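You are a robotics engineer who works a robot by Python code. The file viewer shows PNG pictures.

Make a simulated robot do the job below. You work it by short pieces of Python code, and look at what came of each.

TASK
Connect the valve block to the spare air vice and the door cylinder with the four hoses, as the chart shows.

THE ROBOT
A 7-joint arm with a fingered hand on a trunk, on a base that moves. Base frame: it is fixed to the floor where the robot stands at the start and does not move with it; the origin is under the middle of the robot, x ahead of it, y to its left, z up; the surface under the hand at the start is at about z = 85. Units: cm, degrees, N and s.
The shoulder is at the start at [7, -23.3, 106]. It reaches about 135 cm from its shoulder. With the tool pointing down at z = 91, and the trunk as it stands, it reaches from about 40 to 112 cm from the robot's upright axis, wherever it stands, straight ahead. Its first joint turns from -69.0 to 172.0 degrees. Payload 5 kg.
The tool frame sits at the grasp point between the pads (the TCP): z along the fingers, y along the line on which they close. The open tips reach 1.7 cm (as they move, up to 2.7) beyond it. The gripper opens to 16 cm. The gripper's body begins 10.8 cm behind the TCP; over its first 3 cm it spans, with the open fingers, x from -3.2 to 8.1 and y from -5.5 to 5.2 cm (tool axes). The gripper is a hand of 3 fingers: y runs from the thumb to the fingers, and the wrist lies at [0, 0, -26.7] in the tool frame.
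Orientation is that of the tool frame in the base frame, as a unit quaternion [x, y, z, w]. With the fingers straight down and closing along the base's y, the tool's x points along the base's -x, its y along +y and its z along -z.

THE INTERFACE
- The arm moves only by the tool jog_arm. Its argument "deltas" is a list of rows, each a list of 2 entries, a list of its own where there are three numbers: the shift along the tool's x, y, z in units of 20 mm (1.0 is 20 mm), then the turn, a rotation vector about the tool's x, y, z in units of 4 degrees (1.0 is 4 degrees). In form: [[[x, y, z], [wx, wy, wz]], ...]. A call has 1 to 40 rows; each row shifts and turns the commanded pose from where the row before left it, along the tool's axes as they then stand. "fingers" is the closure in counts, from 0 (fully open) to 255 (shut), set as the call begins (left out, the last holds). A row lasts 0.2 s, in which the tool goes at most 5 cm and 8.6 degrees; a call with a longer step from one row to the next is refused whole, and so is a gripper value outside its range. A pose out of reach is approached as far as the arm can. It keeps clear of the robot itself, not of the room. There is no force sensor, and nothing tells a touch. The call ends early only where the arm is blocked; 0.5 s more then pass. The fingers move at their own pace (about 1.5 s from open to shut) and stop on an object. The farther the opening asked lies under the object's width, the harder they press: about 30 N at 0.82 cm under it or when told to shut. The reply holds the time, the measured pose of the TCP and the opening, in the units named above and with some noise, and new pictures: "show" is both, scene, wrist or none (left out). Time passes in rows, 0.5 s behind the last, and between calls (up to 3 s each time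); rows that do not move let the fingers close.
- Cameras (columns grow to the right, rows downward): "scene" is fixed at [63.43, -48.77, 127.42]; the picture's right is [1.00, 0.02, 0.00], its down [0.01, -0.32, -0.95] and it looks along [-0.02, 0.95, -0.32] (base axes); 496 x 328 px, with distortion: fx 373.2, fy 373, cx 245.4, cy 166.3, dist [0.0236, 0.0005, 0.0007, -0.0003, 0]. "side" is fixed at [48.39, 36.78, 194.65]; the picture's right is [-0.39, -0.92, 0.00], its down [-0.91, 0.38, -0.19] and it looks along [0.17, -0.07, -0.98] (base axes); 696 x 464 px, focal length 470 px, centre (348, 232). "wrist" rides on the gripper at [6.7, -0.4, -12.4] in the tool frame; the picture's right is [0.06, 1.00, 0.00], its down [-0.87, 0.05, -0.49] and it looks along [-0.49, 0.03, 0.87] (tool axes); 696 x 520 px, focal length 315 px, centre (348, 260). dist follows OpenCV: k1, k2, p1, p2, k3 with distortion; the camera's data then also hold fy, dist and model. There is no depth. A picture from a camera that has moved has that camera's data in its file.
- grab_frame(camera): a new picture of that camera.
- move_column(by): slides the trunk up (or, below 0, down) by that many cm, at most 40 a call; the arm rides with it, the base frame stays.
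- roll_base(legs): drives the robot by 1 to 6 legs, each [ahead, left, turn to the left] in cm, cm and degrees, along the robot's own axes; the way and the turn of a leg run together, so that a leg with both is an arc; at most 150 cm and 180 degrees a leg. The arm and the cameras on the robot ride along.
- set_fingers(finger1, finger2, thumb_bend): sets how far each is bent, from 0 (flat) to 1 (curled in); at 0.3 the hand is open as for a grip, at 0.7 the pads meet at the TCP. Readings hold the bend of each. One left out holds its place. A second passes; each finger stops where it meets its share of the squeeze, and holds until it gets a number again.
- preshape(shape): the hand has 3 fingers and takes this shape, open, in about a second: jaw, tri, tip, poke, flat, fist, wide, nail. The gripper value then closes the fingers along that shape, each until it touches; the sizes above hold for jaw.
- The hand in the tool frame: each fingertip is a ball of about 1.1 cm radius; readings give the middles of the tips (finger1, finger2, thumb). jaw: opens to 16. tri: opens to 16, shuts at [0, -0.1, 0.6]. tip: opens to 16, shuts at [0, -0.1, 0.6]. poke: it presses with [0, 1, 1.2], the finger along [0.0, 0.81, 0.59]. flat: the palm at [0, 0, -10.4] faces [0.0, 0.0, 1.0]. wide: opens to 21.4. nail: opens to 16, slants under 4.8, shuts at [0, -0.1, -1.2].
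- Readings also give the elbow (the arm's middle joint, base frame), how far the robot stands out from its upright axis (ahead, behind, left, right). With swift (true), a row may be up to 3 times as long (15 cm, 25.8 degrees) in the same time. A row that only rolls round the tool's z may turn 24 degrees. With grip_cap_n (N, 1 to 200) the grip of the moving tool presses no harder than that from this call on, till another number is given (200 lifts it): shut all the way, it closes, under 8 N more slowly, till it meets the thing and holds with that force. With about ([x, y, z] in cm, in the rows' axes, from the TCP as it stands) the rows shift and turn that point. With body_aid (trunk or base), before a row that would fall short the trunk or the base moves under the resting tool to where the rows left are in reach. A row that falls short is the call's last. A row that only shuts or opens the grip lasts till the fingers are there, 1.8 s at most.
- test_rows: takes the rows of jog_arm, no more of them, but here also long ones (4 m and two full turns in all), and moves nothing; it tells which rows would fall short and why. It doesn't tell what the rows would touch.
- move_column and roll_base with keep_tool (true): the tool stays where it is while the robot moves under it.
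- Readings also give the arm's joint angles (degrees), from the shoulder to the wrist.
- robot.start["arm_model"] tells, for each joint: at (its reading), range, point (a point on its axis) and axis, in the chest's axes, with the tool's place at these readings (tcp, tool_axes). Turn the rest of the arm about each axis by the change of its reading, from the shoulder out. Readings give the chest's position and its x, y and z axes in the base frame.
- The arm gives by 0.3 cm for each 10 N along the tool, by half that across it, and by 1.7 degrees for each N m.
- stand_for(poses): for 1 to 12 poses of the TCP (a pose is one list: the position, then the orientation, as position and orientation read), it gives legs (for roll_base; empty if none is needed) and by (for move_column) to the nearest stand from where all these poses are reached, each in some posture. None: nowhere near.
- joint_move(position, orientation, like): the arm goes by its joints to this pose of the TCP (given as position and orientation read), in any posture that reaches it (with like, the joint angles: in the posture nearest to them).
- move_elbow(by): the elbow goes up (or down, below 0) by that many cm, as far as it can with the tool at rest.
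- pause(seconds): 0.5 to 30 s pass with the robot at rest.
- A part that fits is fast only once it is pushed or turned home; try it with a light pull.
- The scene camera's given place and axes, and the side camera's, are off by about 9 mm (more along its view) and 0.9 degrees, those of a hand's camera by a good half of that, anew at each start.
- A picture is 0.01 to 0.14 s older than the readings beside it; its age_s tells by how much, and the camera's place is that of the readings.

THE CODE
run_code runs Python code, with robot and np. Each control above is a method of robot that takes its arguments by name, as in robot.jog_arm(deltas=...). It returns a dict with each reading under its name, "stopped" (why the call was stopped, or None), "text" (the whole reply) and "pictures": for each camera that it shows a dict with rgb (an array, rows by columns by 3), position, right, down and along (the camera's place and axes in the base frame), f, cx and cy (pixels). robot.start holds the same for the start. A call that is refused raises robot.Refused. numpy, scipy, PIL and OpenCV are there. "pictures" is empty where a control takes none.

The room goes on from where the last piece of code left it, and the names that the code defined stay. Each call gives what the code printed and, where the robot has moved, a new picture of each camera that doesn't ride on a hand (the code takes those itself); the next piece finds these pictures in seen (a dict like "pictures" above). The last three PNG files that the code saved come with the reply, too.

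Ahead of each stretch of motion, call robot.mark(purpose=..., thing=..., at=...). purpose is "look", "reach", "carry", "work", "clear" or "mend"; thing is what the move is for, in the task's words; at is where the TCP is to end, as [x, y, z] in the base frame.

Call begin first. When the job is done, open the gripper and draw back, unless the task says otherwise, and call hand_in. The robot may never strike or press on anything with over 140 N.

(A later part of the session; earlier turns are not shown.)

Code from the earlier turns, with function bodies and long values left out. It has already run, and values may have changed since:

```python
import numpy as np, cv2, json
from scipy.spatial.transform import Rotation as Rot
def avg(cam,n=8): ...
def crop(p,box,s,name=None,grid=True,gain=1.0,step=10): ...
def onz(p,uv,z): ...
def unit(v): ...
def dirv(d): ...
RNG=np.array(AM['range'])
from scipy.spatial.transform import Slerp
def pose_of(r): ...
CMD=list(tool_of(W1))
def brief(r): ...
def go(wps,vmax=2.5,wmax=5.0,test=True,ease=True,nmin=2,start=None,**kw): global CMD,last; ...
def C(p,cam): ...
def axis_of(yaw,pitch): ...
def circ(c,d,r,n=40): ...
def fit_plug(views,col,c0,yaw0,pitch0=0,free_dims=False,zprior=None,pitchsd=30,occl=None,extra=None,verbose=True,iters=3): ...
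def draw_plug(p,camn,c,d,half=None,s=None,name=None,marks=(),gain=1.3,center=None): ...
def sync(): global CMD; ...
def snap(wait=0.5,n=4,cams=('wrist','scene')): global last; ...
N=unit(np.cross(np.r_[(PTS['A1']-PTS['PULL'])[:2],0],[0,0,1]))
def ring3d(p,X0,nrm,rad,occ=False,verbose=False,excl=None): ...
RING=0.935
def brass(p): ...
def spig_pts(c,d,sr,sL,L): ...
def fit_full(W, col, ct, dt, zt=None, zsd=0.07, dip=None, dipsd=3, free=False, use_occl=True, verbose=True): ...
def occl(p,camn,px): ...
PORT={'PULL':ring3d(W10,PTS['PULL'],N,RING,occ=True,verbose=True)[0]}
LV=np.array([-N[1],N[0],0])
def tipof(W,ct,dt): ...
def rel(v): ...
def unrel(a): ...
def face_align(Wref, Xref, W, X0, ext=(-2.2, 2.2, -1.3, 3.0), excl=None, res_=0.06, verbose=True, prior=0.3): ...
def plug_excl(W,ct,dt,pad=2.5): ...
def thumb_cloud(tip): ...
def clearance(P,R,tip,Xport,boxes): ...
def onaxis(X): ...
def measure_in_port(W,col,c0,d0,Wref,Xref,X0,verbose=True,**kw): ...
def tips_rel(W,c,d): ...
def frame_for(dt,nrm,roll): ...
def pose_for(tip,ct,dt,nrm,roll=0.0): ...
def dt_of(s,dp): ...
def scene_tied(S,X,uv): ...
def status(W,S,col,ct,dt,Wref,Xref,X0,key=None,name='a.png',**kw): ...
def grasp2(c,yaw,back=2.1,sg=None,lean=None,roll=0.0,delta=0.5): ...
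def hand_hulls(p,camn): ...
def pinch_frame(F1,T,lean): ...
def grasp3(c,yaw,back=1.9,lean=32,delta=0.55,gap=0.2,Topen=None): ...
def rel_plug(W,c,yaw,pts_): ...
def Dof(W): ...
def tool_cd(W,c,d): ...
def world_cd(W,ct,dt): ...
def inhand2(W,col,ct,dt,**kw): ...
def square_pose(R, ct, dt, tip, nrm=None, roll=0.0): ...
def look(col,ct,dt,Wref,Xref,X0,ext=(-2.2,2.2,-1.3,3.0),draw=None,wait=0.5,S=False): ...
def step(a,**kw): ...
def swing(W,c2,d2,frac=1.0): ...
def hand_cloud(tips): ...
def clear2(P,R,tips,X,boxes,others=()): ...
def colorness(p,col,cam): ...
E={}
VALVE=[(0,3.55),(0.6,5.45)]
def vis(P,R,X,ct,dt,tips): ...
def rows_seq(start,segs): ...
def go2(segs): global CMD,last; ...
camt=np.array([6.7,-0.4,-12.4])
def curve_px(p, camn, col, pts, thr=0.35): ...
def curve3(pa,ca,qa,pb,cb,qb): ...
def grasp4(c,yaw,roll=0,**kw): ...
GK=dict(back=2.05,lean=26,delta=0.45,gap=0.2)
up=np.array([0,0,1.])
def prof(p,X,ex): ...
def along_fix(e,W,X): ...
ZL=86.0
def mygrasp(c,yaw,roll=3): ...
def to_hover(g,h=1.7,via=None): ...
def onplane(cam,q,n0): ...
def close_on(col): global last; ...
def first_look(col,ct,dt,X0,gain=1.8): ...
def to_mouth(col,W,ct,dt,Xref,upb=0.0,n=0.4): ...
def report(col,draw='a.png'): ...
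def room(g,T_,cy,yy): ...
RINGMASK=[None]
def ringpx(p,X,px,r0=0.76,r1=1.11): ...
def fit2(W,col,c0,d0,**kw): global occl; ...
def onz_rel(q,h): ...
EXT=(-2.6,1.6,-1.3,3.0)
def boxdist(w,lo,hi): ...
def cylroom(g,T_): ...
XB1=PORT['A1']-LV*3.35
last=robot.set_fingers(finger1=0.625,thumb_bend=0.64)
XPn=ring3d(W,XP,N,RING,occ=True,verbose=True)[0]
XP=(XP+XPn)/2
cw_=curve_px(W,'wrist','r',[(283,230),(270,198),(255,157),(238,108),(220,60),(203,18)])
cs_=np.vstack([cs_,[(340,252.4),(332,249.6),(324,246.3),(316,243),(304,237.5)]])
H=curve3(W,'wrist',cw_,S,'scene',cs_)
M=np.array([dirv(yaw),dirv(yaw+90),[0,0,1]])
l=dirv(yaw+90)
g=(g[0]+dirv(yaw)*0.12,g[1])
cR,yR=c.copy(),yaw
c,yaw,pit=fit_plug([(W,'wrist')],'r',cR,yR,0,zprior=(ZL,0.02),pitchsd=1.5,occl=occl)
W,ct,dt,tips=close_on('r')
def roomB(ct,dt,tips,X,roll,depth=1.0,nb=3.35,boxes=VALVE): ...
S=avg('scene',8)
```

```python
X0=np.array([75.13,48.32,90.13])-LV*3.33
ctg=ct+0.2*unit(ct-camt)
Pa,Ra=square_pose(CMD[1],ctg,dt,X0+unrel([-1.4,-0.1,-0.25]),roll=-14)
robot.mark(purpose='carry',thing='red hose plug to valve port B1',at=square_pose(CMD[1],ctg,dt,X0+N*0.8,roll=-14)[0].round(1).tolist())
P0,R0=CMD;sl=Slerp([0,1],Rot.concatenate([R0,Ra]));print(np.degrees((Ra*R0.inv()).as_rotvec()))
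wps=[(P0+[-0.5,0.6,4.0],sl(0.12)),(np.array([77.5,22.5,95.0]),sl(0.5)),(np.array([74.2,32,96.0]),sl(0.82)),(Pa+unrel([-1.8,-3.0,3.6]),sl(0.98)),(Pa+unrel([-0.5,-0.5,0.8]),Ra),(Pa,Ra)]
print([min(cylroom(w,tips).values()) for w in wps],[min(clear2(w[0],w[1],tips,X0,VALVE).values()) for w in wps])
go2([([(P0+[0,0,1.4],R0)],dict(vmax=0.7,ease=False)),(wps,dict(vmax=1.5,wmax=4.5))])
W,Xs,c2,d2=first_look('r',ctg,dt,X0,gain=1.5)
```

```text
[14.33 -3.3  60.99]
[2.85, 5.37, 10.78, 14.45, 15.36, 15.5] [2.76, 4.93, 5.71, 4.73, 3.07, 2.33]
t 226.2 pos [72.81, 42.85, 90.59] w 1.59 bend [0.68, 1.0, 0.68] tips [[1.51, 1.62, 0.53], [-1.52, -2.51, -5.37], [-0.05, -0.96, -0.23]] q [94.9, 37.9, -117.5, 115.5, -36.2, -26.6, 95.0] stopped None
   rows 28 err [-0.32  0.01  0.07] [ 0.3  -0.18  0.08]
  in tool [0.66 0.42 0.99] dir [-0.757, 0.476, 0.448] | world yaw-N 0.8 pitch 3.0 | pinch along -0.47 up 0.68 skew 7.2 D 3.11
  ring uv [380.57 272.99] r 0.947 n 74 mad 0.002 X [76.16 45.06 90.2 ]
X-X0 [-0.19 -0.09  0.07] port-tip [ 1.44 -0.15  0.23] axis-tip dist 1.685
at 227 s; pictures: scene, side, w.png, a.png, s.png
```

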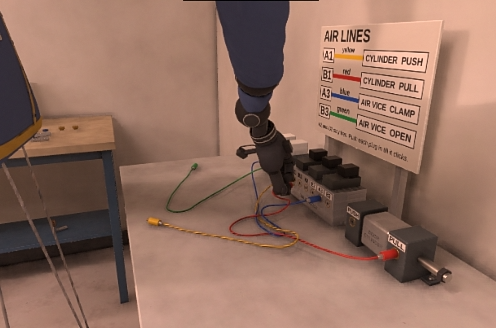

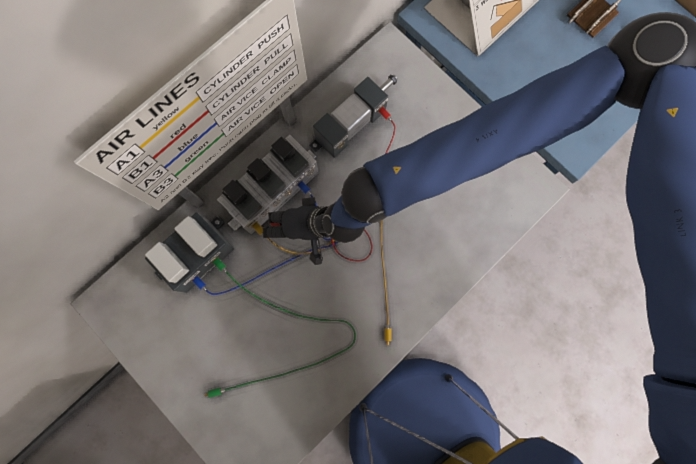

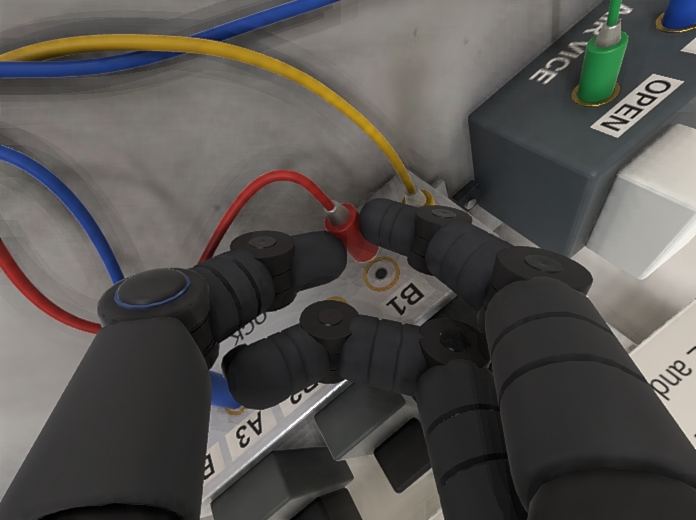

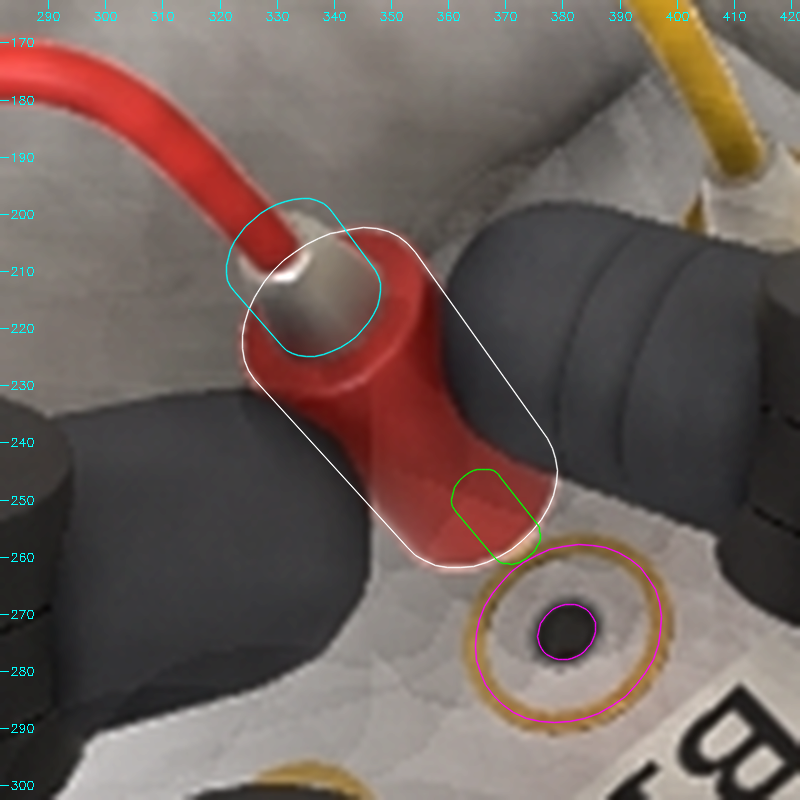

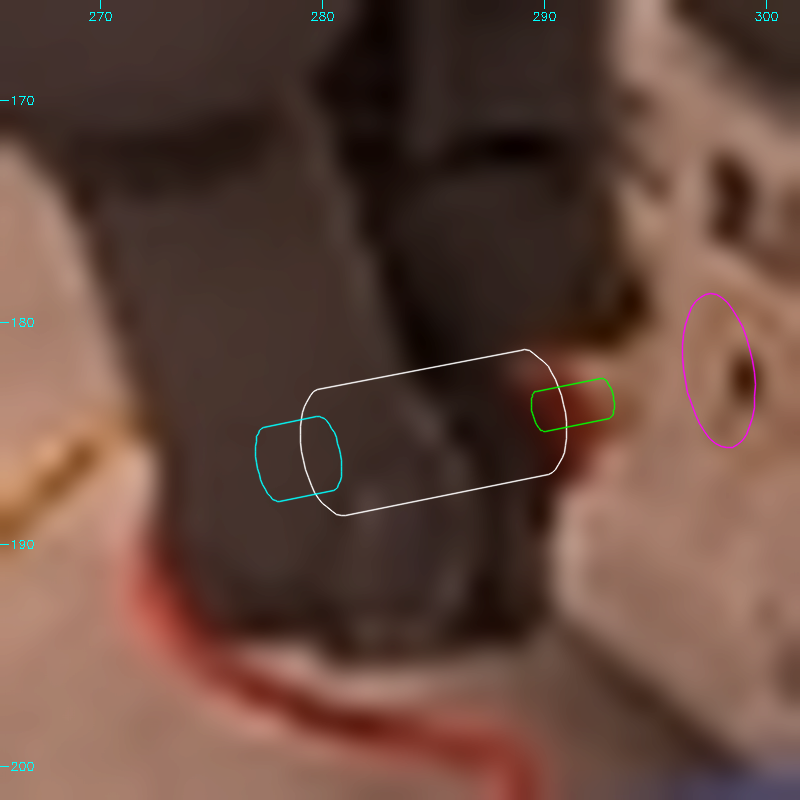

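```python
Wref=W;Xref=Xs.copy()
last=robot.set_fingers(finger1=0.75,thumb_bend=0.71);brief(last)
W,=snap(0,n=6,cams=('wrist',));RINGMASK[0]=Xs
c3,d3=inhand2(W,'r',c2,d2)
X=face_align(Wref,Xref,W,Xref,ext=(-2.6,1.6,-1.3,3.0),excl=plug_excl(W,c3,d3,pad=4))
print(rel(X-tipof(W,c3,d3)),'axis-tip dist %.3f'%np.mean([np.linalg.norm(np.cross(t-c3,d3)) for t in W['tips'][[0,2]]]))
draw_plug(W,'wrist',*world_cd(W,c3,d3),marks=[circ(X,N,0.29),circ(X,N,RING)],half=70,name='a.png',gain=1.5)
S=avg('scene',12);crop(S,[215,170,340,260],9,'s.png',gain=1.4)
for roll in (0,): roomB(c3,d3,W['tips'],X,roll)
```

```text
t 227.7 pos [72.82, 42.85, 90.59] w 1.44 bend [0.65, 1.0, 0.76] tips [[1.54, 2.07, 0.52], [-1.57, -2.46, -5.19], [-0.07, -0.34, -0.04]] q [94.8, 37.9, -117.5, 115.5, -36.1, -26.6, 94.9] stopped None
  in tool [0.69 0.96 1.09] dir [-0.743, 0.498, 0.447] | world yaw-N 2.2 pitch 3.5 | pinch along -0.46 up 0.70 skew 4.9 D 2.95
  face X [76.17 45.05 90.19] n 2951 corr 0.99
[ 1.2  -0.66  0.01] axis-tip dist 1.629
0 neigh 0.55 {'f1dist': 0.56, 'f1mid': 0.07, 'f2mid': 0.74, 'f2prox': 0.3, 'thdist': 0.77} [ 0.32  0.41 -0.85]
at 228 s; pictures: scene, side, a.png, s.png
```

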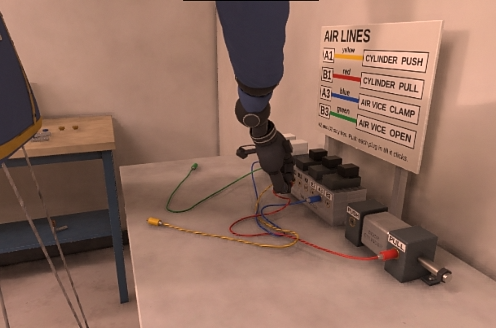

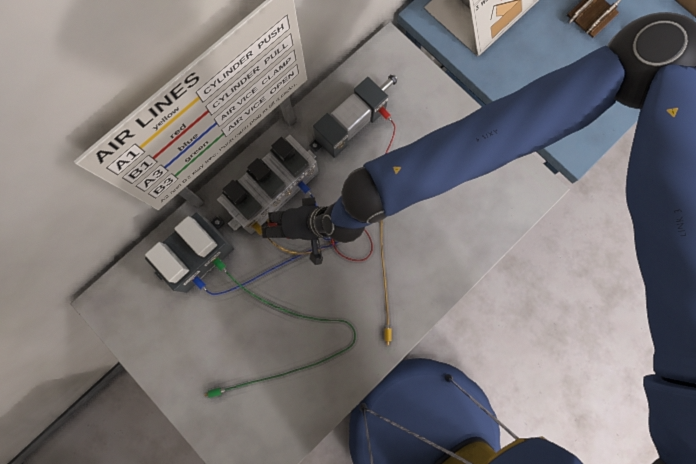

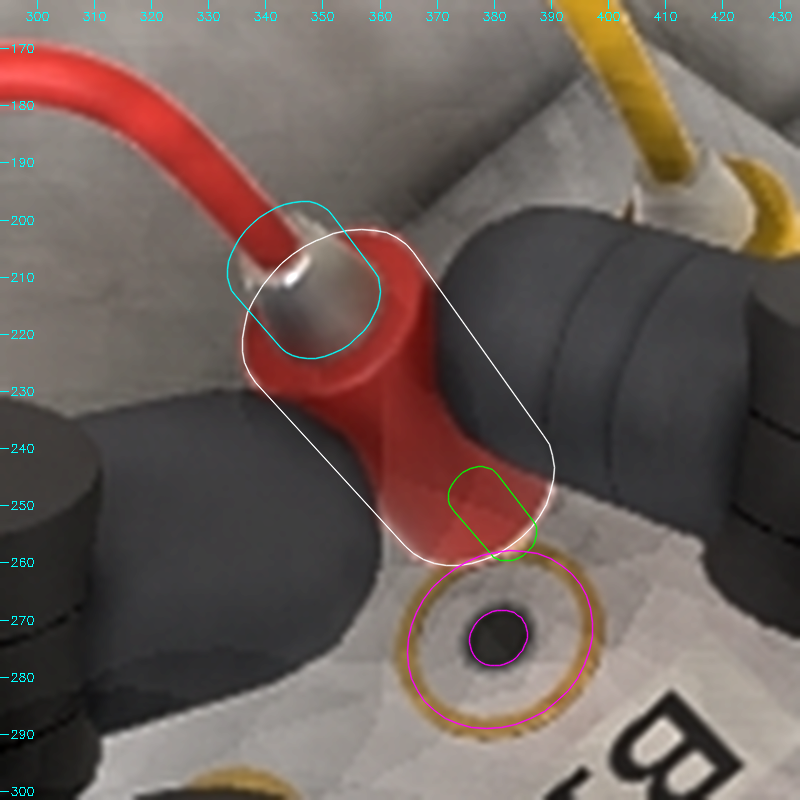

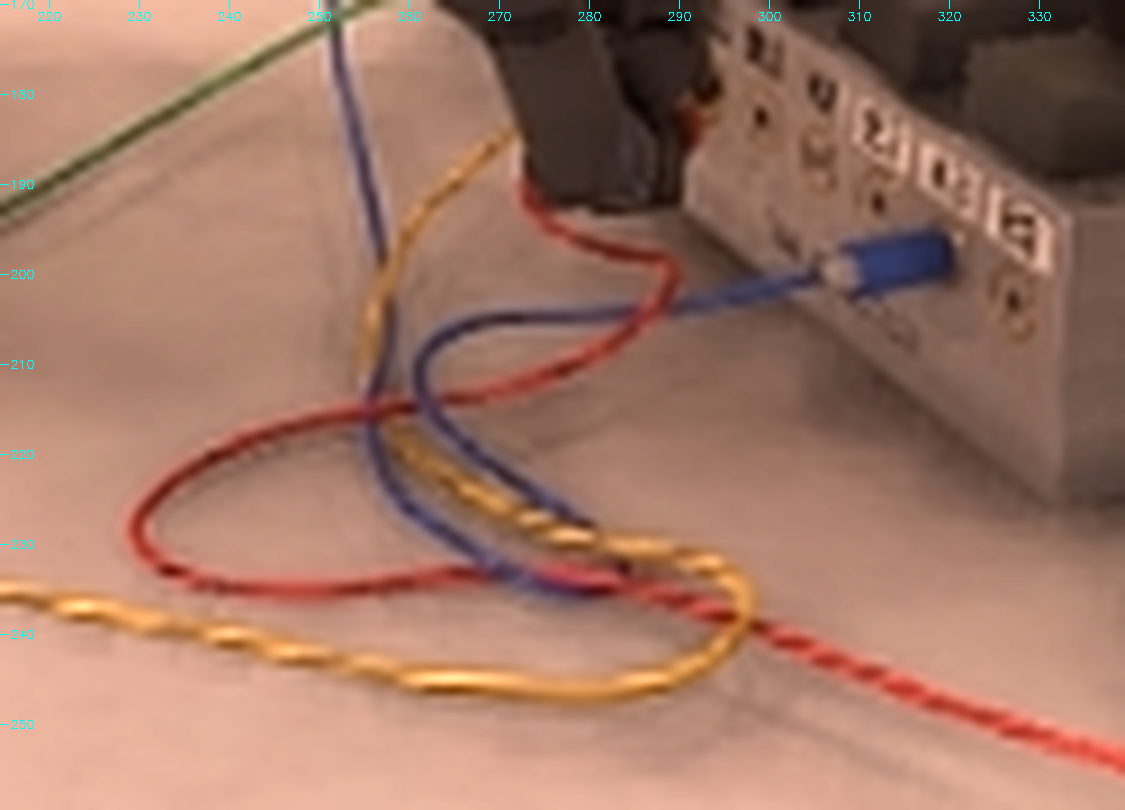

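```python
ct,dt=c3.copy(),d3.copy();tips=W['tips'].copy()
Pn,Rn=swing(W,ct,dt,frac=0.78);e=rel(X-tipof(W,ct,dt))
go([(Pn+unrel(e-[0.75,0,-0.04]),Rn),(Pn+unrel(e-[0.42,0,-0.04]),Rn)],vmax=0.35,wmax=2,ease=False)
W,X,c2,d2=look('r',ct,dt,Wref,Xref,X,ext=EXT,draw='a.png')
Xr=ring3d(W,X,N,RING,occ=True,verbose=True,excl=plug_excl(W,c2,d2,pad=4))[0];print('ring',rel(Xr-tipof(W,ct,dt)))
lag0=rel(CMD[0]-pose_of(last)[0]);print('lag',lag0)
S=avg('scene',24)
draw_plug(S,'scene',*world_cd(W,ct,dt),marks=[circ(X,N,RING)],half=14,name='s.png',gain=1.6);
```

```text
t 228.8 pos [73.97, 42.61, 90.68] w 1.43 bend [0.65, 1.0, 0.76] tips [[1.49, 2.06, 0.62], [-1.53, -2.32, -5.19], [-0.02, -0.4, 0.16]] q [95.6, 37.1, -116.8, 113.6, -39.4, -23.3, 98.1] stopped None
   err [-0.08  0.05 -0.01] [ 0.06 -0.21  0.08]
  in tool [0.71 0.97 1.08] dir [-0.743, 0.504, 0.441] | world yaw-N 0.8 pitch 1.1 | pinch along -0.40 up 0.56 skew 6.3 D 2.92
  tips [1.49, 2.06, 0.62] [-0.02, -0.4, 0.16] slip along -0.00 | port-tip old grasp [ 0.42  0.06 -0.08] now [ 0.42  0.04 -0.1 ]
  ring uv [385.79 257.19] r 0.939 n 37 mad 0.001 X [76.46 45.01 90.09]
ring [ 0.37  0.06 -0.05]
lag [-0.02  0.08  0.  ]
at 229 s; pictures: scene, side, a.png, s.png
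```

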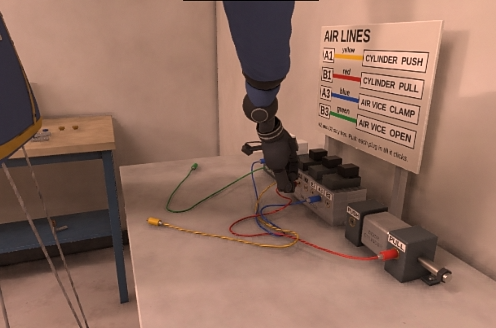

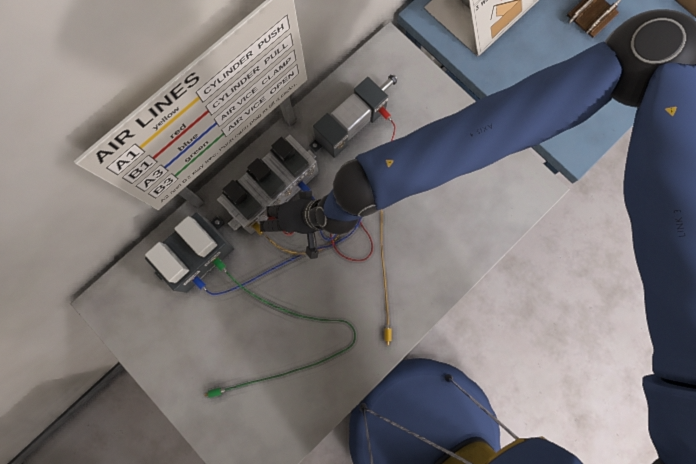

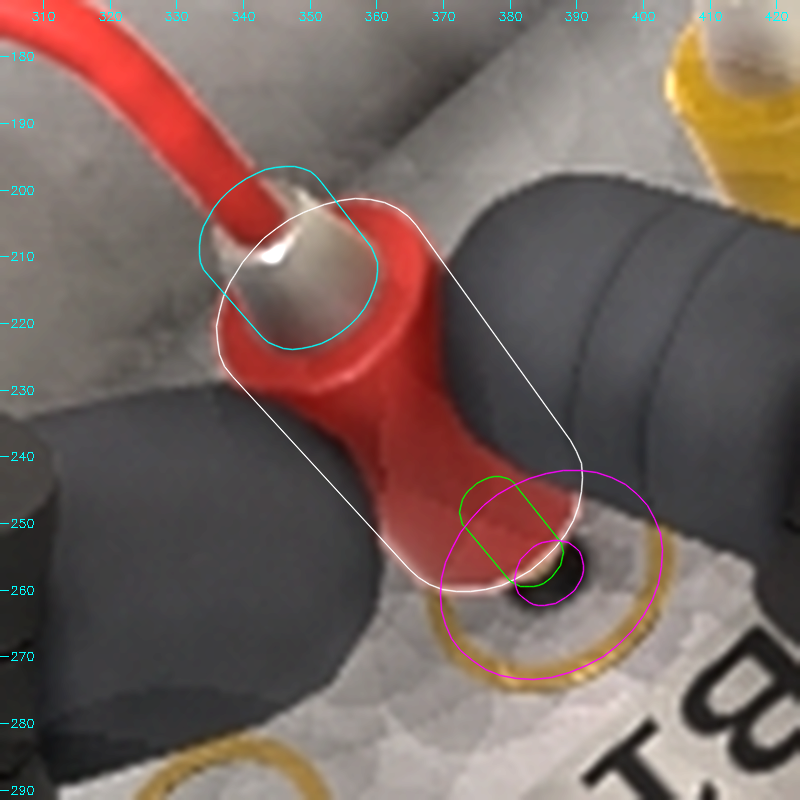

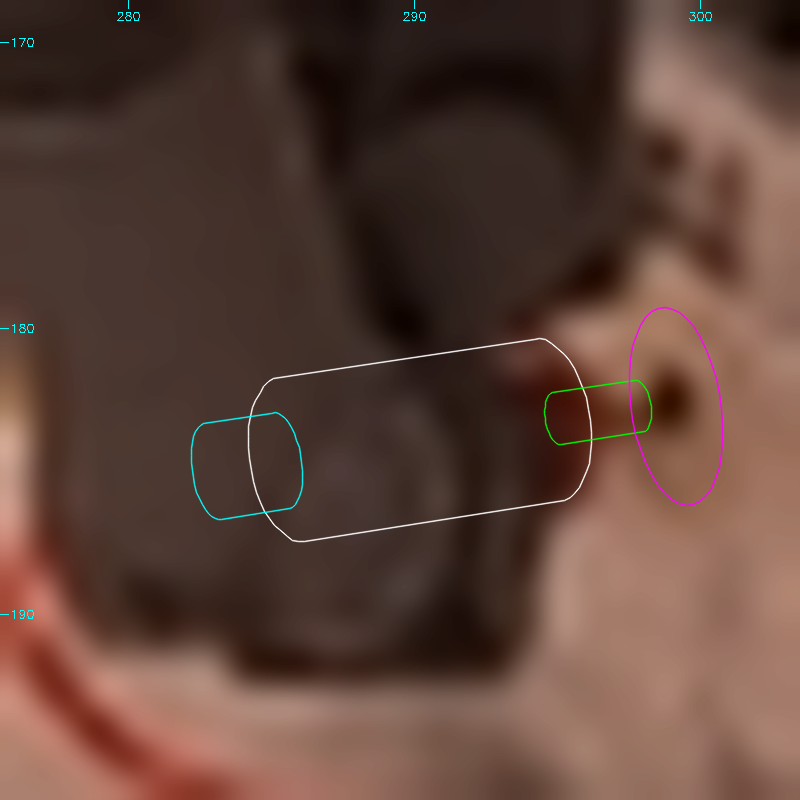

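```python
robot.mark(purpose='work',thing='push red plug into B1 till it clicks',at=(CMD[0]+N*1.35).round(1).tolist())
go([(CMD[0]+unrel([0.1,0.05,0.02]),CMD[1]),(CMD[0]+unrel([0.72,0.05,0.02]),CMD[1])],vmax=0.2,ease=False)
RINGMASK[0]=X
W,X,c2,d2=report('r')
```

```text
t 230.4 pos [74.5, 42.81, 90.7] w 1.41 bend [0.65, 1.0, 0.76] tips [[1.56, 2.03, 0.64], [-1.53, -2.32, -5.19], [-0.02, -0.4, 0.16]] q [95.5, 36.8, -116.5, 112.8, -39.5, -22.7, 97.9] stopped None
   err [-0.2  -0.05 -0.01] [-0.08 -0.25  0.29]
  in tool [0.7  0.95 1.1 ] dir [-0.749, 0.498, 0.438] | world yaw-N 0.2 pitch 1.1 | pinch along -0.42 up 0.55 skew 4.6 D 2.94
  tips [1.56, 2.03, 0.64] [-0.02, -0.4, 0.16] slip along -0.01 | port-tip old grasp [-0.25 -0.01 -0.03] now [-0.24  0.01 -0.04]
on axis [-0.29  0.    0.  ] lag [ 0.22 -0.1   0.  ]
at 231 s; pictures: scene, side, a.png
```

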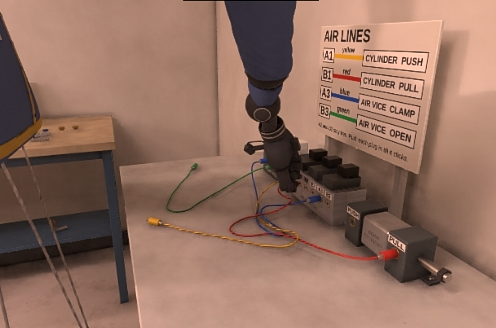

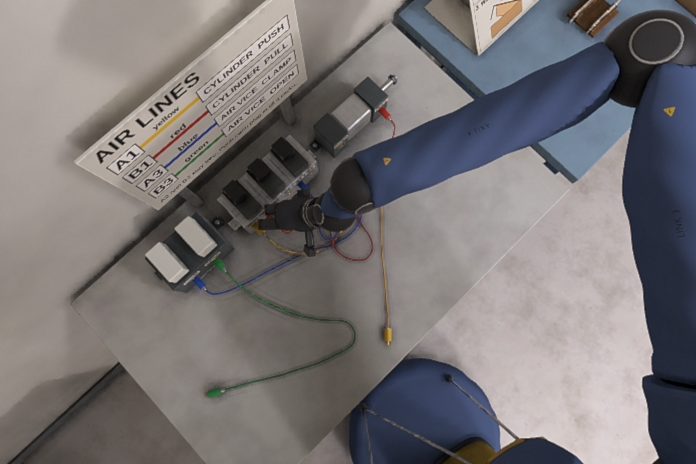

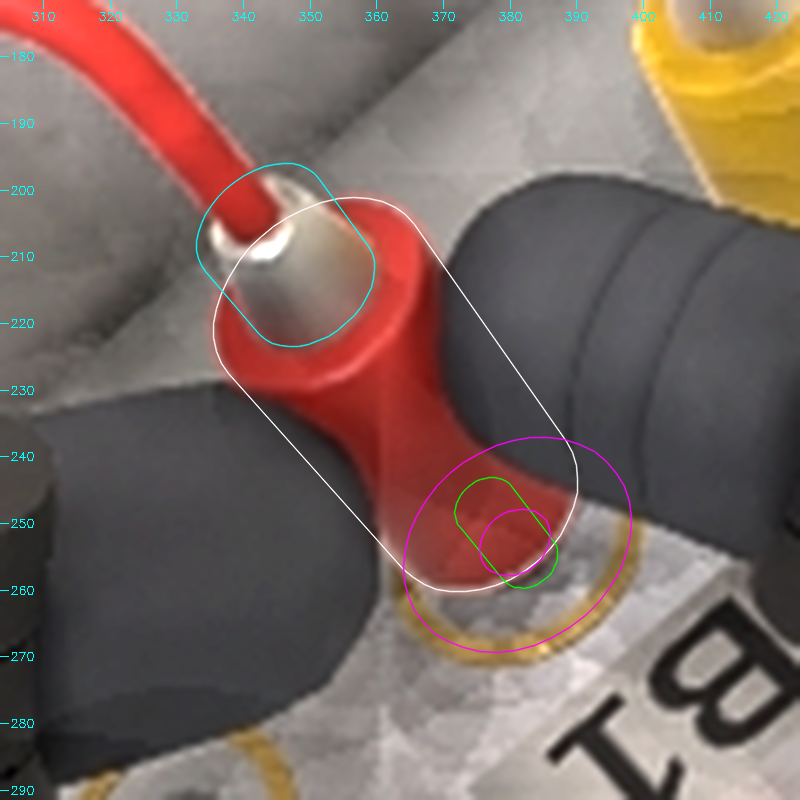

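```python
step([1.02,-0.03,0.02],vmax=0.16)
RINGMASK[0]=X
W,X,c2,d2=report('r')
```

```text
t 232.6 pos [75.17, 43.09, 90.74] w 1.35 bend [0.66, 0.99, 0.76] tips [[1.5, 1.98, 0.51], [-1.53, -2.32, -5.19], [-0.02, -0.4, 0.16]] q [95.3, 36.5, -116.2, 111.5, -39.5, -21.7, 97.2] stopped None
   err [-0.5  -0.1   0.01] [-0.07  0.07  0.49]
  in tool [0.75 0.84 1.1 ] dir [-0.752, 0.501, 0.429] | world yaw-N 0.4 pitch 1.5 | pinch along -0.34 up 0.68 skew 4.0 D 2.85
  tips [1.5, 1.98, 0.51] [-0.02, -0.4, 0.16] slip along -0.10 | port-tip old grasp [-0.91 -0.06 -0.12] now [-0.81  0.01 -0.08]
on axis [-0.91  0.    0.  ] lag [ 0.53 -0.16 -0.02]
at 233 s; pictures: scene, side, a.png
```

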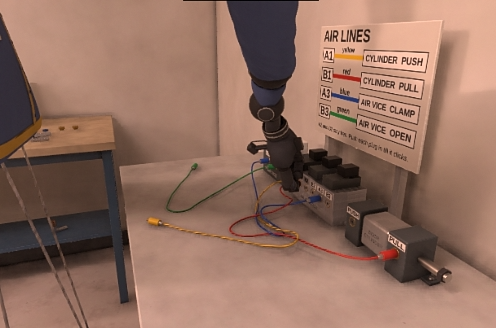

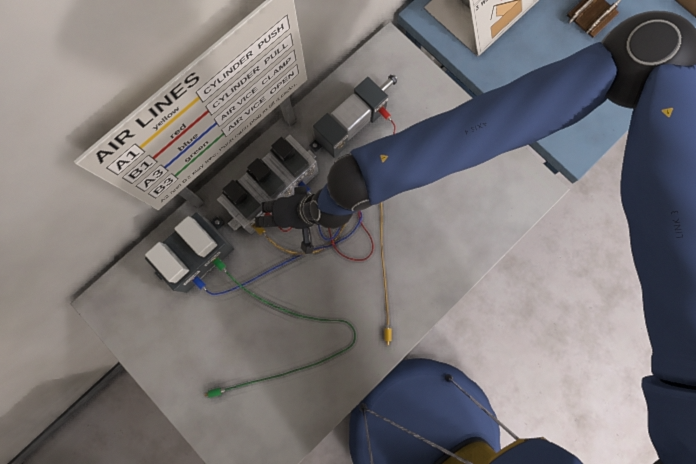

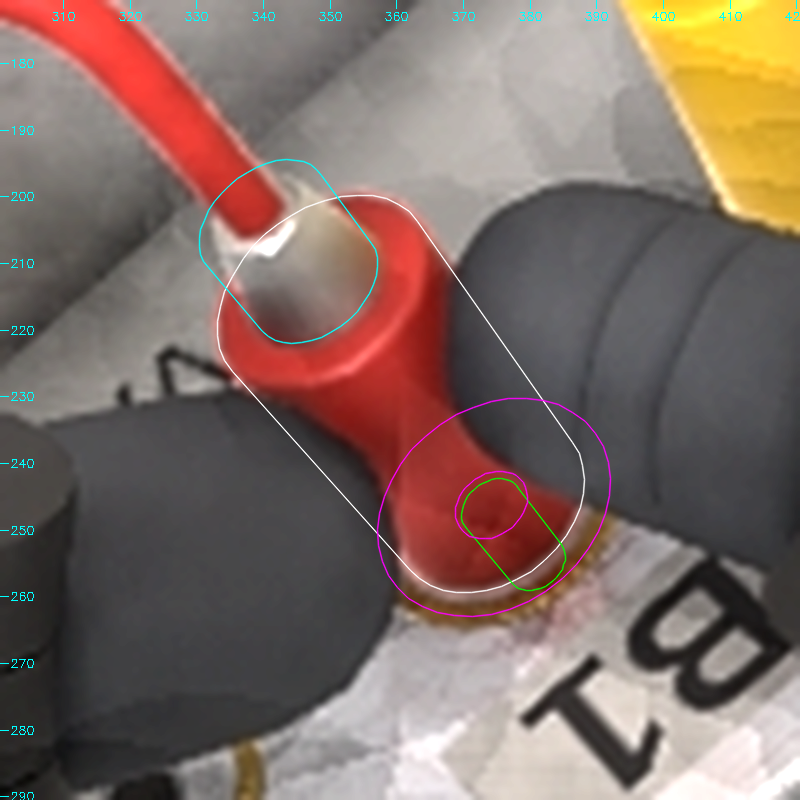

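```python
robot.mark(purpose='work',thing='light pull on red plug in B1',at=(CMD[0]-N*0.85).round(1).tolist())
step([-0.88,0,0],vmax=0.36)
W,X,c2,d2=report('r')
S=avg('scene',8);D=avg('side',8);views=[(S,'scene'),(D,'side')]
E['y2']=fit_plug(views,'y',onz(C(D,'side'),np.array((388.0,335.0)),86.1),153,0,zprior=(86.1,0.1),pitchsd=3)
crop(D,[300,200,420,380],5,'d.png',gain=1.2);
```

```text
t 234.1 pos [75.06, 43.08, 90.72] w 1.4 bend [0.65, 0.99, 0.77] tips [[1.46, 2.03, 0.52], [-1.53, -2.32, -5.19], [-0.01, -0.26, 0.05]] q [95.2, 36.8, -116.0, 112.4, -39.7, -23.0, 97.9] stopped None
   err [ 0.22  0.2  -0.01] [-0.06 -0.39 -0.1 ]
  in tool [0.71 0.99 1.11] dir [-0.77, 0.455, 0.448] | world yaw-N -2.4 pitch -0.1 | pinch along -0.43 up 0.68 skew 2.5 D 2.76
  tips [1.46, 2.03, 0.52] [-0.01, -0.26, 0.05] slip along 0.01 | port-tip old grasp [-0.79 -0.03 -0.13] now [-0.8   0.04 -0.08]
on axis [-0.91  0.03  0.  ] lag [-0.25 -0.19  0.01]
plug c [40.72 29.88 86.15] yaw 153.6 pitch -2.9 r 0.765 L 2.860 off [0.15 0.2 ] sd [0.03 0.03 0.03 1.54 1.67] rms 0.37
at 235 s; pictures: scene, side, a.png, d.png
```

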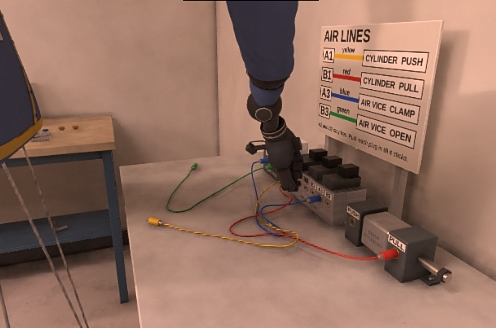

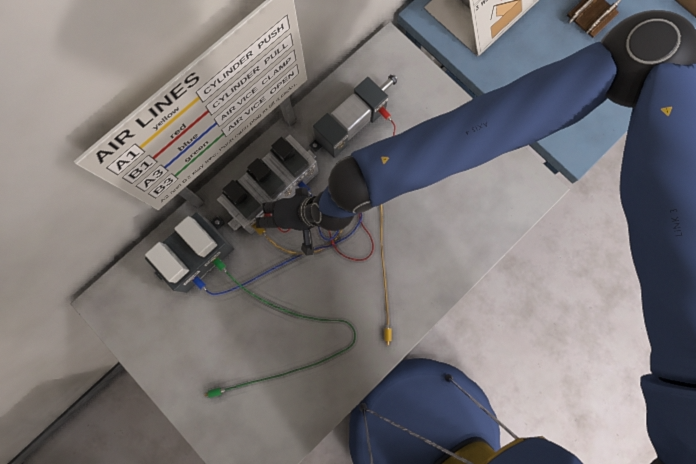

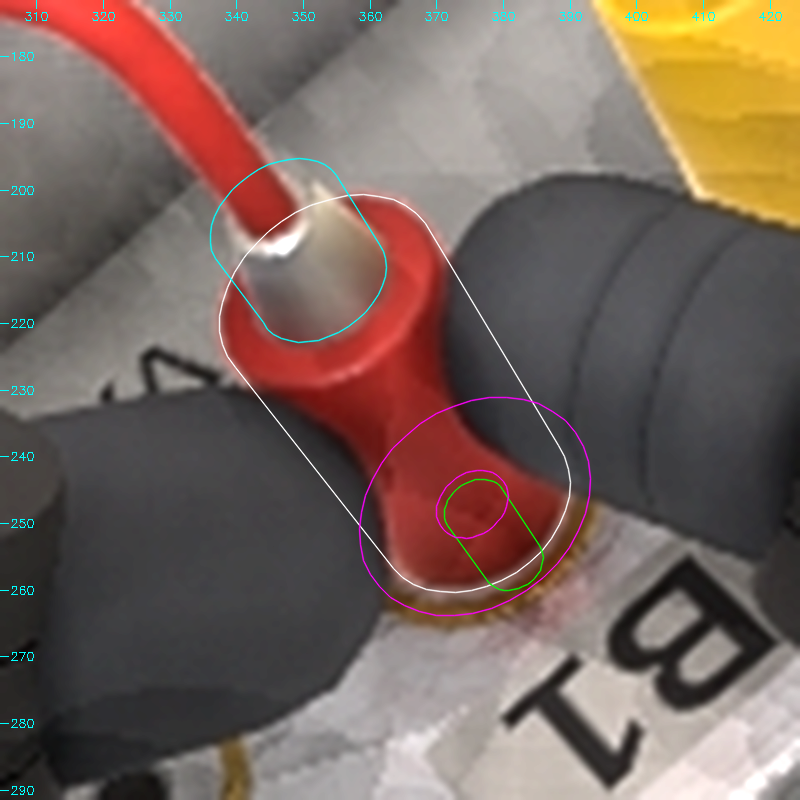

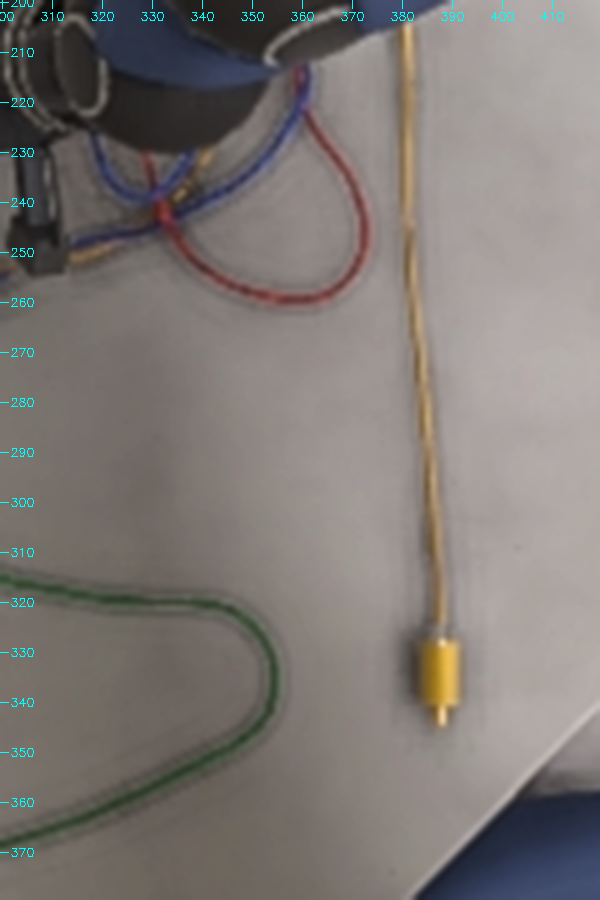

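```python
PORT['B1']=X.copy();RINGMASK[0]=None
E['g2']=fit_plug(views,'g',np.r_[E['g2'][0][:2],86.1],80,0,zprior=(86.1,0.1),pitchsd=3)
robot.mark(purpose='clear',thing='red plug in B1',at=(CMD[0]+unrel([-3,0,3])).round(1).tolist())
last=robot.set_fingers(finger1=0.643,thumb_bend=0.62);brief(last)
GK['back']=2.08
c=np.r_[E['g2'][0][:2]+[0.03,0.25],ZL];yaw=E['g2'][1]+1
g=mygrasp(c,yaw,3)
robot.mark(purpose='reach',thing='second green hose plug',at=g[0].round(1).tolist())
P0,R0=CMD;sl=Slerp([0,1],Rot.concatenate([R0,g[1]]));hov=g[0]+[0,0,1.8]
wps=[(P0+unrel([-0.5,-0.15,1.7]),R0),(P0+unrel([-2.6,-0.2,3.6]),sl(0.04)),(np.array([60,54,95.0]),sl(0.5)),(hov+[2.4,-2.0,3.0],sl(0.93)),(hov,g[1])]
go(wps,vmax=2.8,wmax=5.5)
last=robot.set_fingers(finger1=0.625,thumb_bend=0.64);brief(last)
W,=snap(0,cams=('wrist',))
fit_plug([(W,'wrist')],'g',c,yaw,0,pitchsd=1.5,occl=occl)
c,yaw,pit=fit_plug([(W,'wrist')],'g',c,yaw,0,zprior=(ZL,0.02),pitchsd=1.5,occl=occl)
draw_plug(W,'wrist',c,axis_of(yaw,pit),name='a.png',gain=1.5,half=80);print('lag',CMD[0]-pose_of(last)[0])
S=avg('scene',12);crop(S,[215,150,345,260],8,'s.png',gain=1.4);
```

```text
plug c [44.3  70.   86.11] yaw 80.1 pitch -1.1 r 0.765 L 2.860 off [0.21 0.24] sd [0.02 0.05 0.06 1.48 2.33] rms 0.33
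t 235.8 pos [74.65, 42.96, 90.68] w 3.59 bend [0.64, 1.0, 0.4] tips [[1.48, 2.2, 0.57], [-1.5, -2.47, -5.27], [-0.02, -2.59, 0.29]] q [95.2, 36.9, -116.1, 112.6, -39.7, -22.8, 97.7] stopped None
t 240.2 pos [44.84, 70.03, 88.38] w 2.95 bend [0.64, 1.0, 0.63] tips [[1.48, 2.2, 0.57], [-1.5, -2.47, -5.27], [-0.02, -1.97, -0.31]] q [94.3, 7.2, -116.1, 109.6, -34.4, -8.2, 52.8] stopped None
   err [-0.17  0.01 -0.15] [ 0.2  -0.41  0.1 ]
t 241.1 pos [44.84, 70.04, 88.38] w 2.98 bend [0.62, 1.0, 0.65] tips [[1.47, 2.6, 0.57], [-1.5, -2.47, -5.27], [0.04, -1.46, -0.29]] q [94.3, 7.2, -116.1, 109.6, -34.4, -8.2, 52.8] stopped None
plug c [44.16 70.27 86.08] yaw 81.6 pitch -2.6 r 0.765 L 2.860 off [0.21] sd [0.01 0.07 0.07 0.17 0.68] rms 0.19
plug c [44.16 70.35 86.01] yaw 81.6 pitch -2.1 r 0.765 L 2.860 off [0.3] sd [0.   0.02 0.02 0.17 0.54] rms 0.20
lag [ 0.17 -0.02  0.15]
at 241 s; pictures: scene, side, a.png, s.png
```

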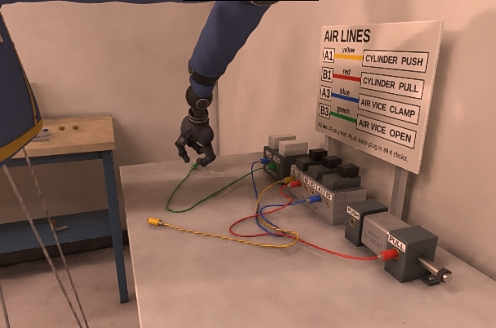

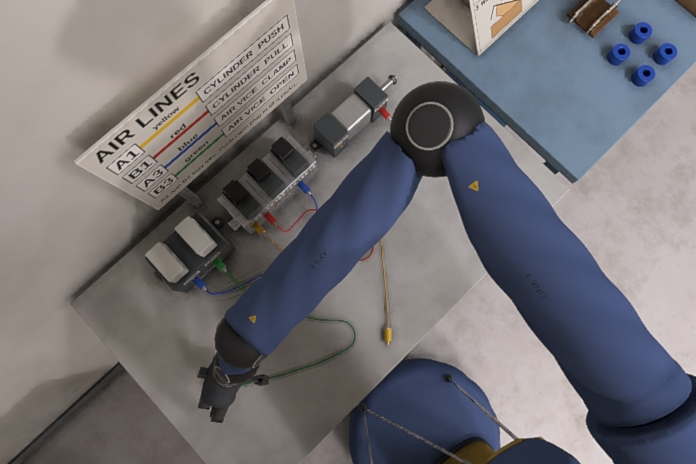

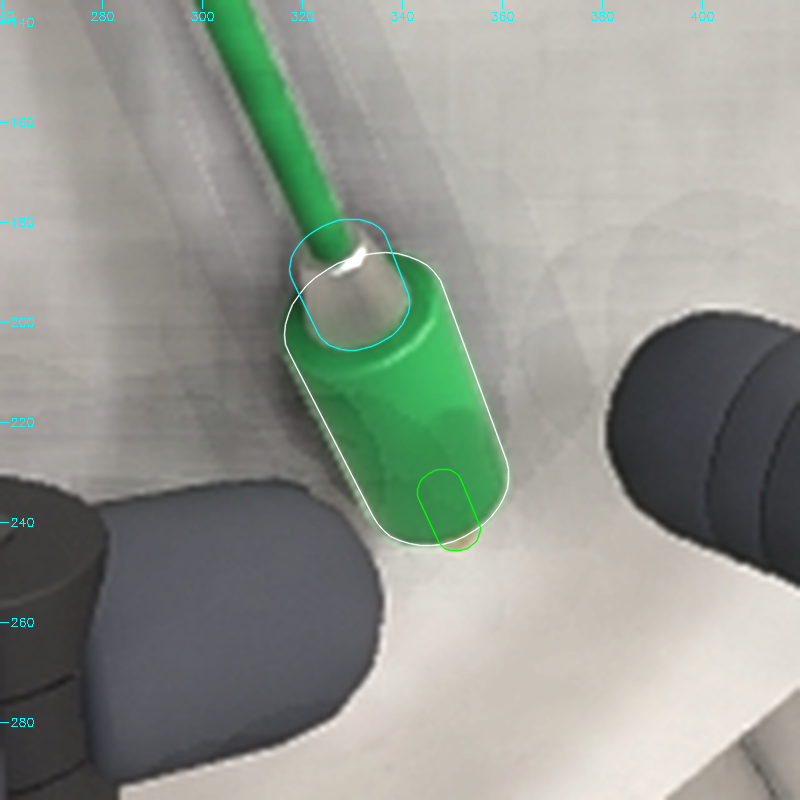

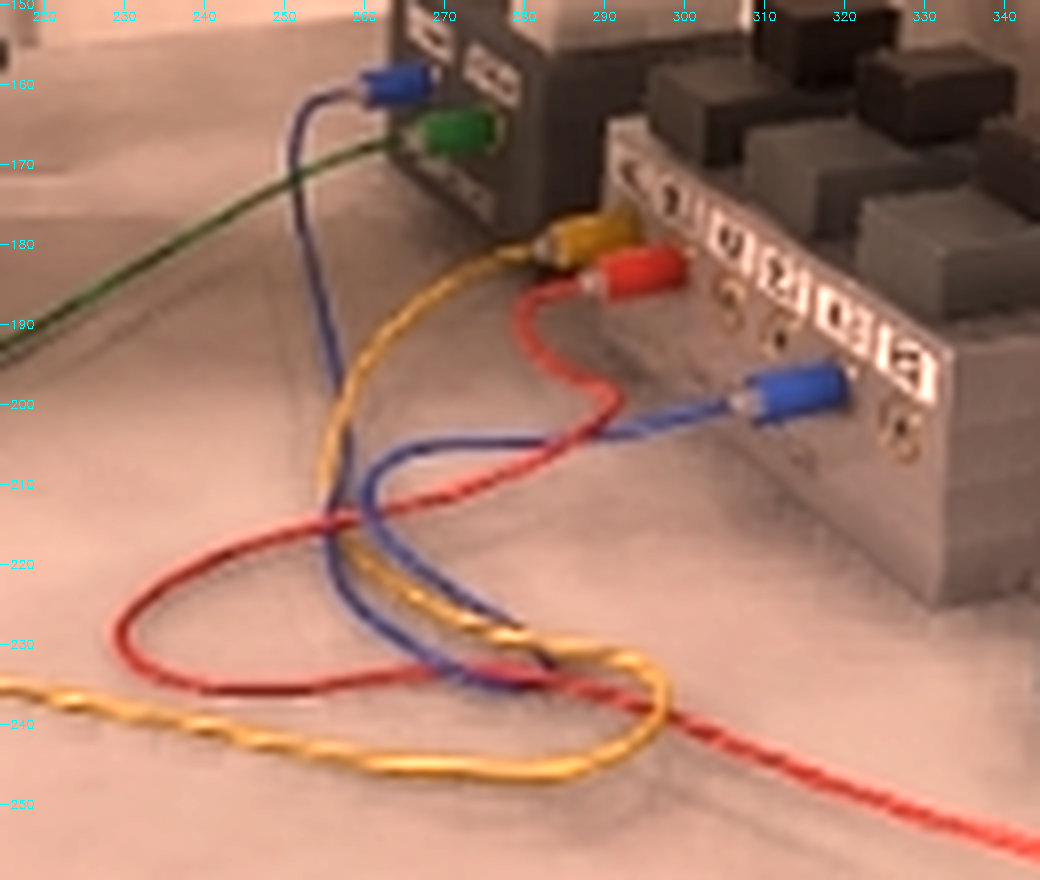

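```python
sync();g=mygrasp(c-dirv(yaw)*0.08,yaw,2);print(g[0]-CMD[0])
go([g],vmax=0.8)
W,=snap(0.5,cams=('wrist',))
c,yaw,pit=fit_plug([(W,'wrist')],'g',c,yaw,0,zprior=(ZL,0.02),pitchsd=1.5,occl=occl)
rp=rel_plug(W,c,yaw,W['tips']);print(rp,'lag',CMD[0]-pose_of(last)[0]);brief(last)
draw_plug(W,'wrist',c,axis_of(yaw,pit),name='b.png',gain=1.5,half=90)
ok=abs(rp[2][0]+0.63)<0.2 and abs(rp[2][1]+2.07)<0.2 and 0.25<rp[2][2]<0.56
print(ok)
if ok:
    W,ct,dt,tips=close_on('g')
    XB3=PORT['A3']-LV*3.33
    for roll in (0,-8,-14,-20): roomB(ct,dt,tips,XB3,roll)
```

```text
[ 0.    0.01 -1.65]
t 242.6 pos [45.01, 70.06, 86.76] w 2.98 bend [0.62, 1.0, 0.65] tips [[1.47, 2.6, 0.57], [-1.5, -2.47, -5.27], [0.04, -1.46, -0.29]] q [92.6, 7.7, -116.5, 108.4, -33.6, -7.2, 51.4] stopped None
   err [0.17 0.01 0.03] [ 0.04  0.02 -0.1 ]
plug c [44.29 70.47 86.  ] yaw 81.1 pitch -0.8 r 0.765 L 2.860 off [0.2] sd [0.   0.02 0.02 0.16 0.47] rms 0.23
[array([-0.52,  2.26,  0.82]), array([-2.18, -4.81,  4.8 ]), array([-0.92, -2.1 ,  0.42])] lag [-0.17  0.01 -0.03]
t 243.1 pos [45.01, 70.04, 86.76] w 2.98 bend [0.62, 1.0, 0.65] tips [[1.47, 2.6, 0.57], [-1.5, -2.47, -5.27], [0.04, -1.46, -0.29]] q [92.6, 7.7, -116.5, 108.4, -33.6, -7.2, 51.4] stopped None
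False
at 243 s; pictures: scene, side, b.png
```

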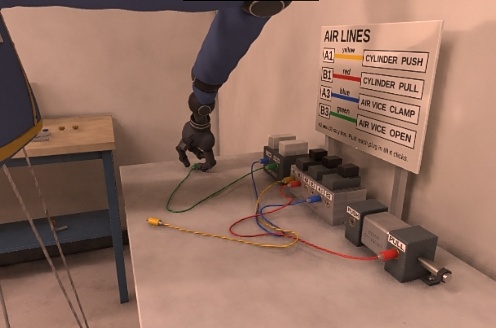

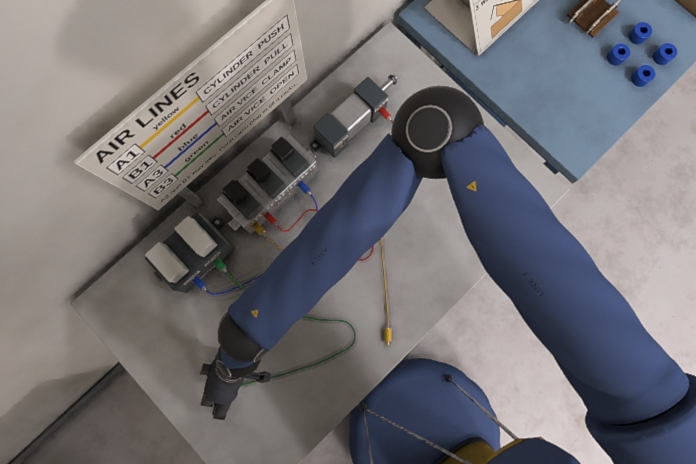

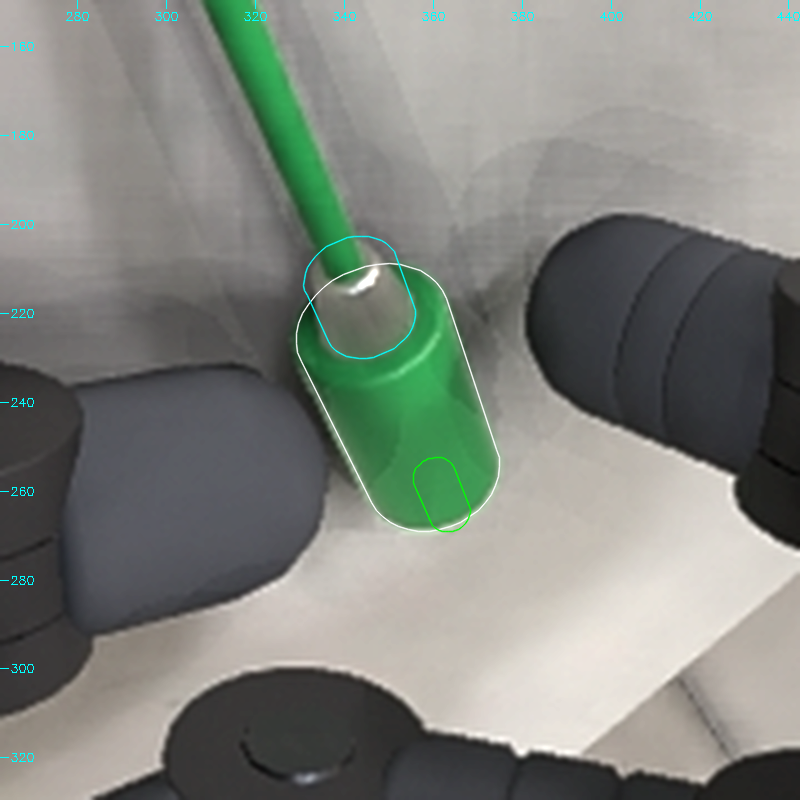

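```python
go([(CMD[0]+dirv(yaw)*0.27,CMD[1])],ease=False,nmin=1)
W,ct,dt,tips=close_on('g')
XB3=PORT['A3']-LV*3.33
for roll in (0,-8,-14,-20): roomB(ct,dt,tips,XB3,roll)
```

```text
t 243.5 pos [45.04, 70.13, 86.66] w 2.98 bend [0.62, 1.0, 0.65] tips [[1.47, 2.6, 0.57], [-1.5, -2.47, -5.27], [0.04, -1.46, -0.29]] q [92.6, 7.5, -116.4, 108.1, -33.7, -7.1, 51.5] stopped None
   err [ 0.16 -0.18 -0.07] [-0.03  0.15 -0.22]
t 244.4 pos [45.03, 70.13, 86.67] w 2.17 bend [0.67, 1.0, 0.65] tips [[1.45, 1.74, 0.75], [-1.5, -2.47, -5.27], [0.04, -1.46, -0.29]] q [92.6, 7.5, -116.4, 108.1, -33.6, -7.1, 51.5] stopped None
t 245.5 pos [45.03, 70.13, 86.66] w 1.53 bend [0.65, 1.0, 0.75] tips [[1.46, 2.01, 0.75], [-1.5, -2.52, -5.17], [0.02, -0.47, -0.04]] q [92.6, 7.5, -116.4, 108.1, -33.6, -7.2, 51.5] stopped None
t 246.0 pos [45.04, 70.13, 86.66] w 1.54 bend [0.65, 1.0, 0.75] tips [[1.46, 2.01, 0.75], [-1.5, -2.52, -5.17], [0.02, -0.47, -0.04]] q [92.6, 7.5, -116.4, 108.1, -33.6, -7.1, 51.4] stopped None
  in tool [0.48 0.88 1.17] dir [-0.777, 0.421, 0.468] | world yaw-N 68.4 pitch 0.8 | pinch along -0.63 up 0.58 skew 5.7 D 2.97
(array([43.86, 70.71, 85.84]), array([0.02, 1.  , 0.01])) lag [-0.16  0.18  0.07]
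0 neigh 0.18 {'f1dist': 0.79, 'f1mid': 0.47, 'f2prox': 0.73} [ 0.38  0.32 -0.87]
-8 neigh 0.34 {'f1dist': 0.79, 'f1mid': 0.47, 'f2prox': 0.65} [ 0.34  0.43 -0.84]
-14 neigh 0.45 {'f1dist': 0.79, 'f1mid': 0.47, 'f2prox': 0.54} [ 0.31  0.51 -0.8 ]
-20 neigh 0.59 {'f1dist': 0.79, 'f1mid': 0.47, 'f2prox': 0.43} [ 0.28  0.59 -0.76]
at 246 s; pictures: scene, side, a.png
```

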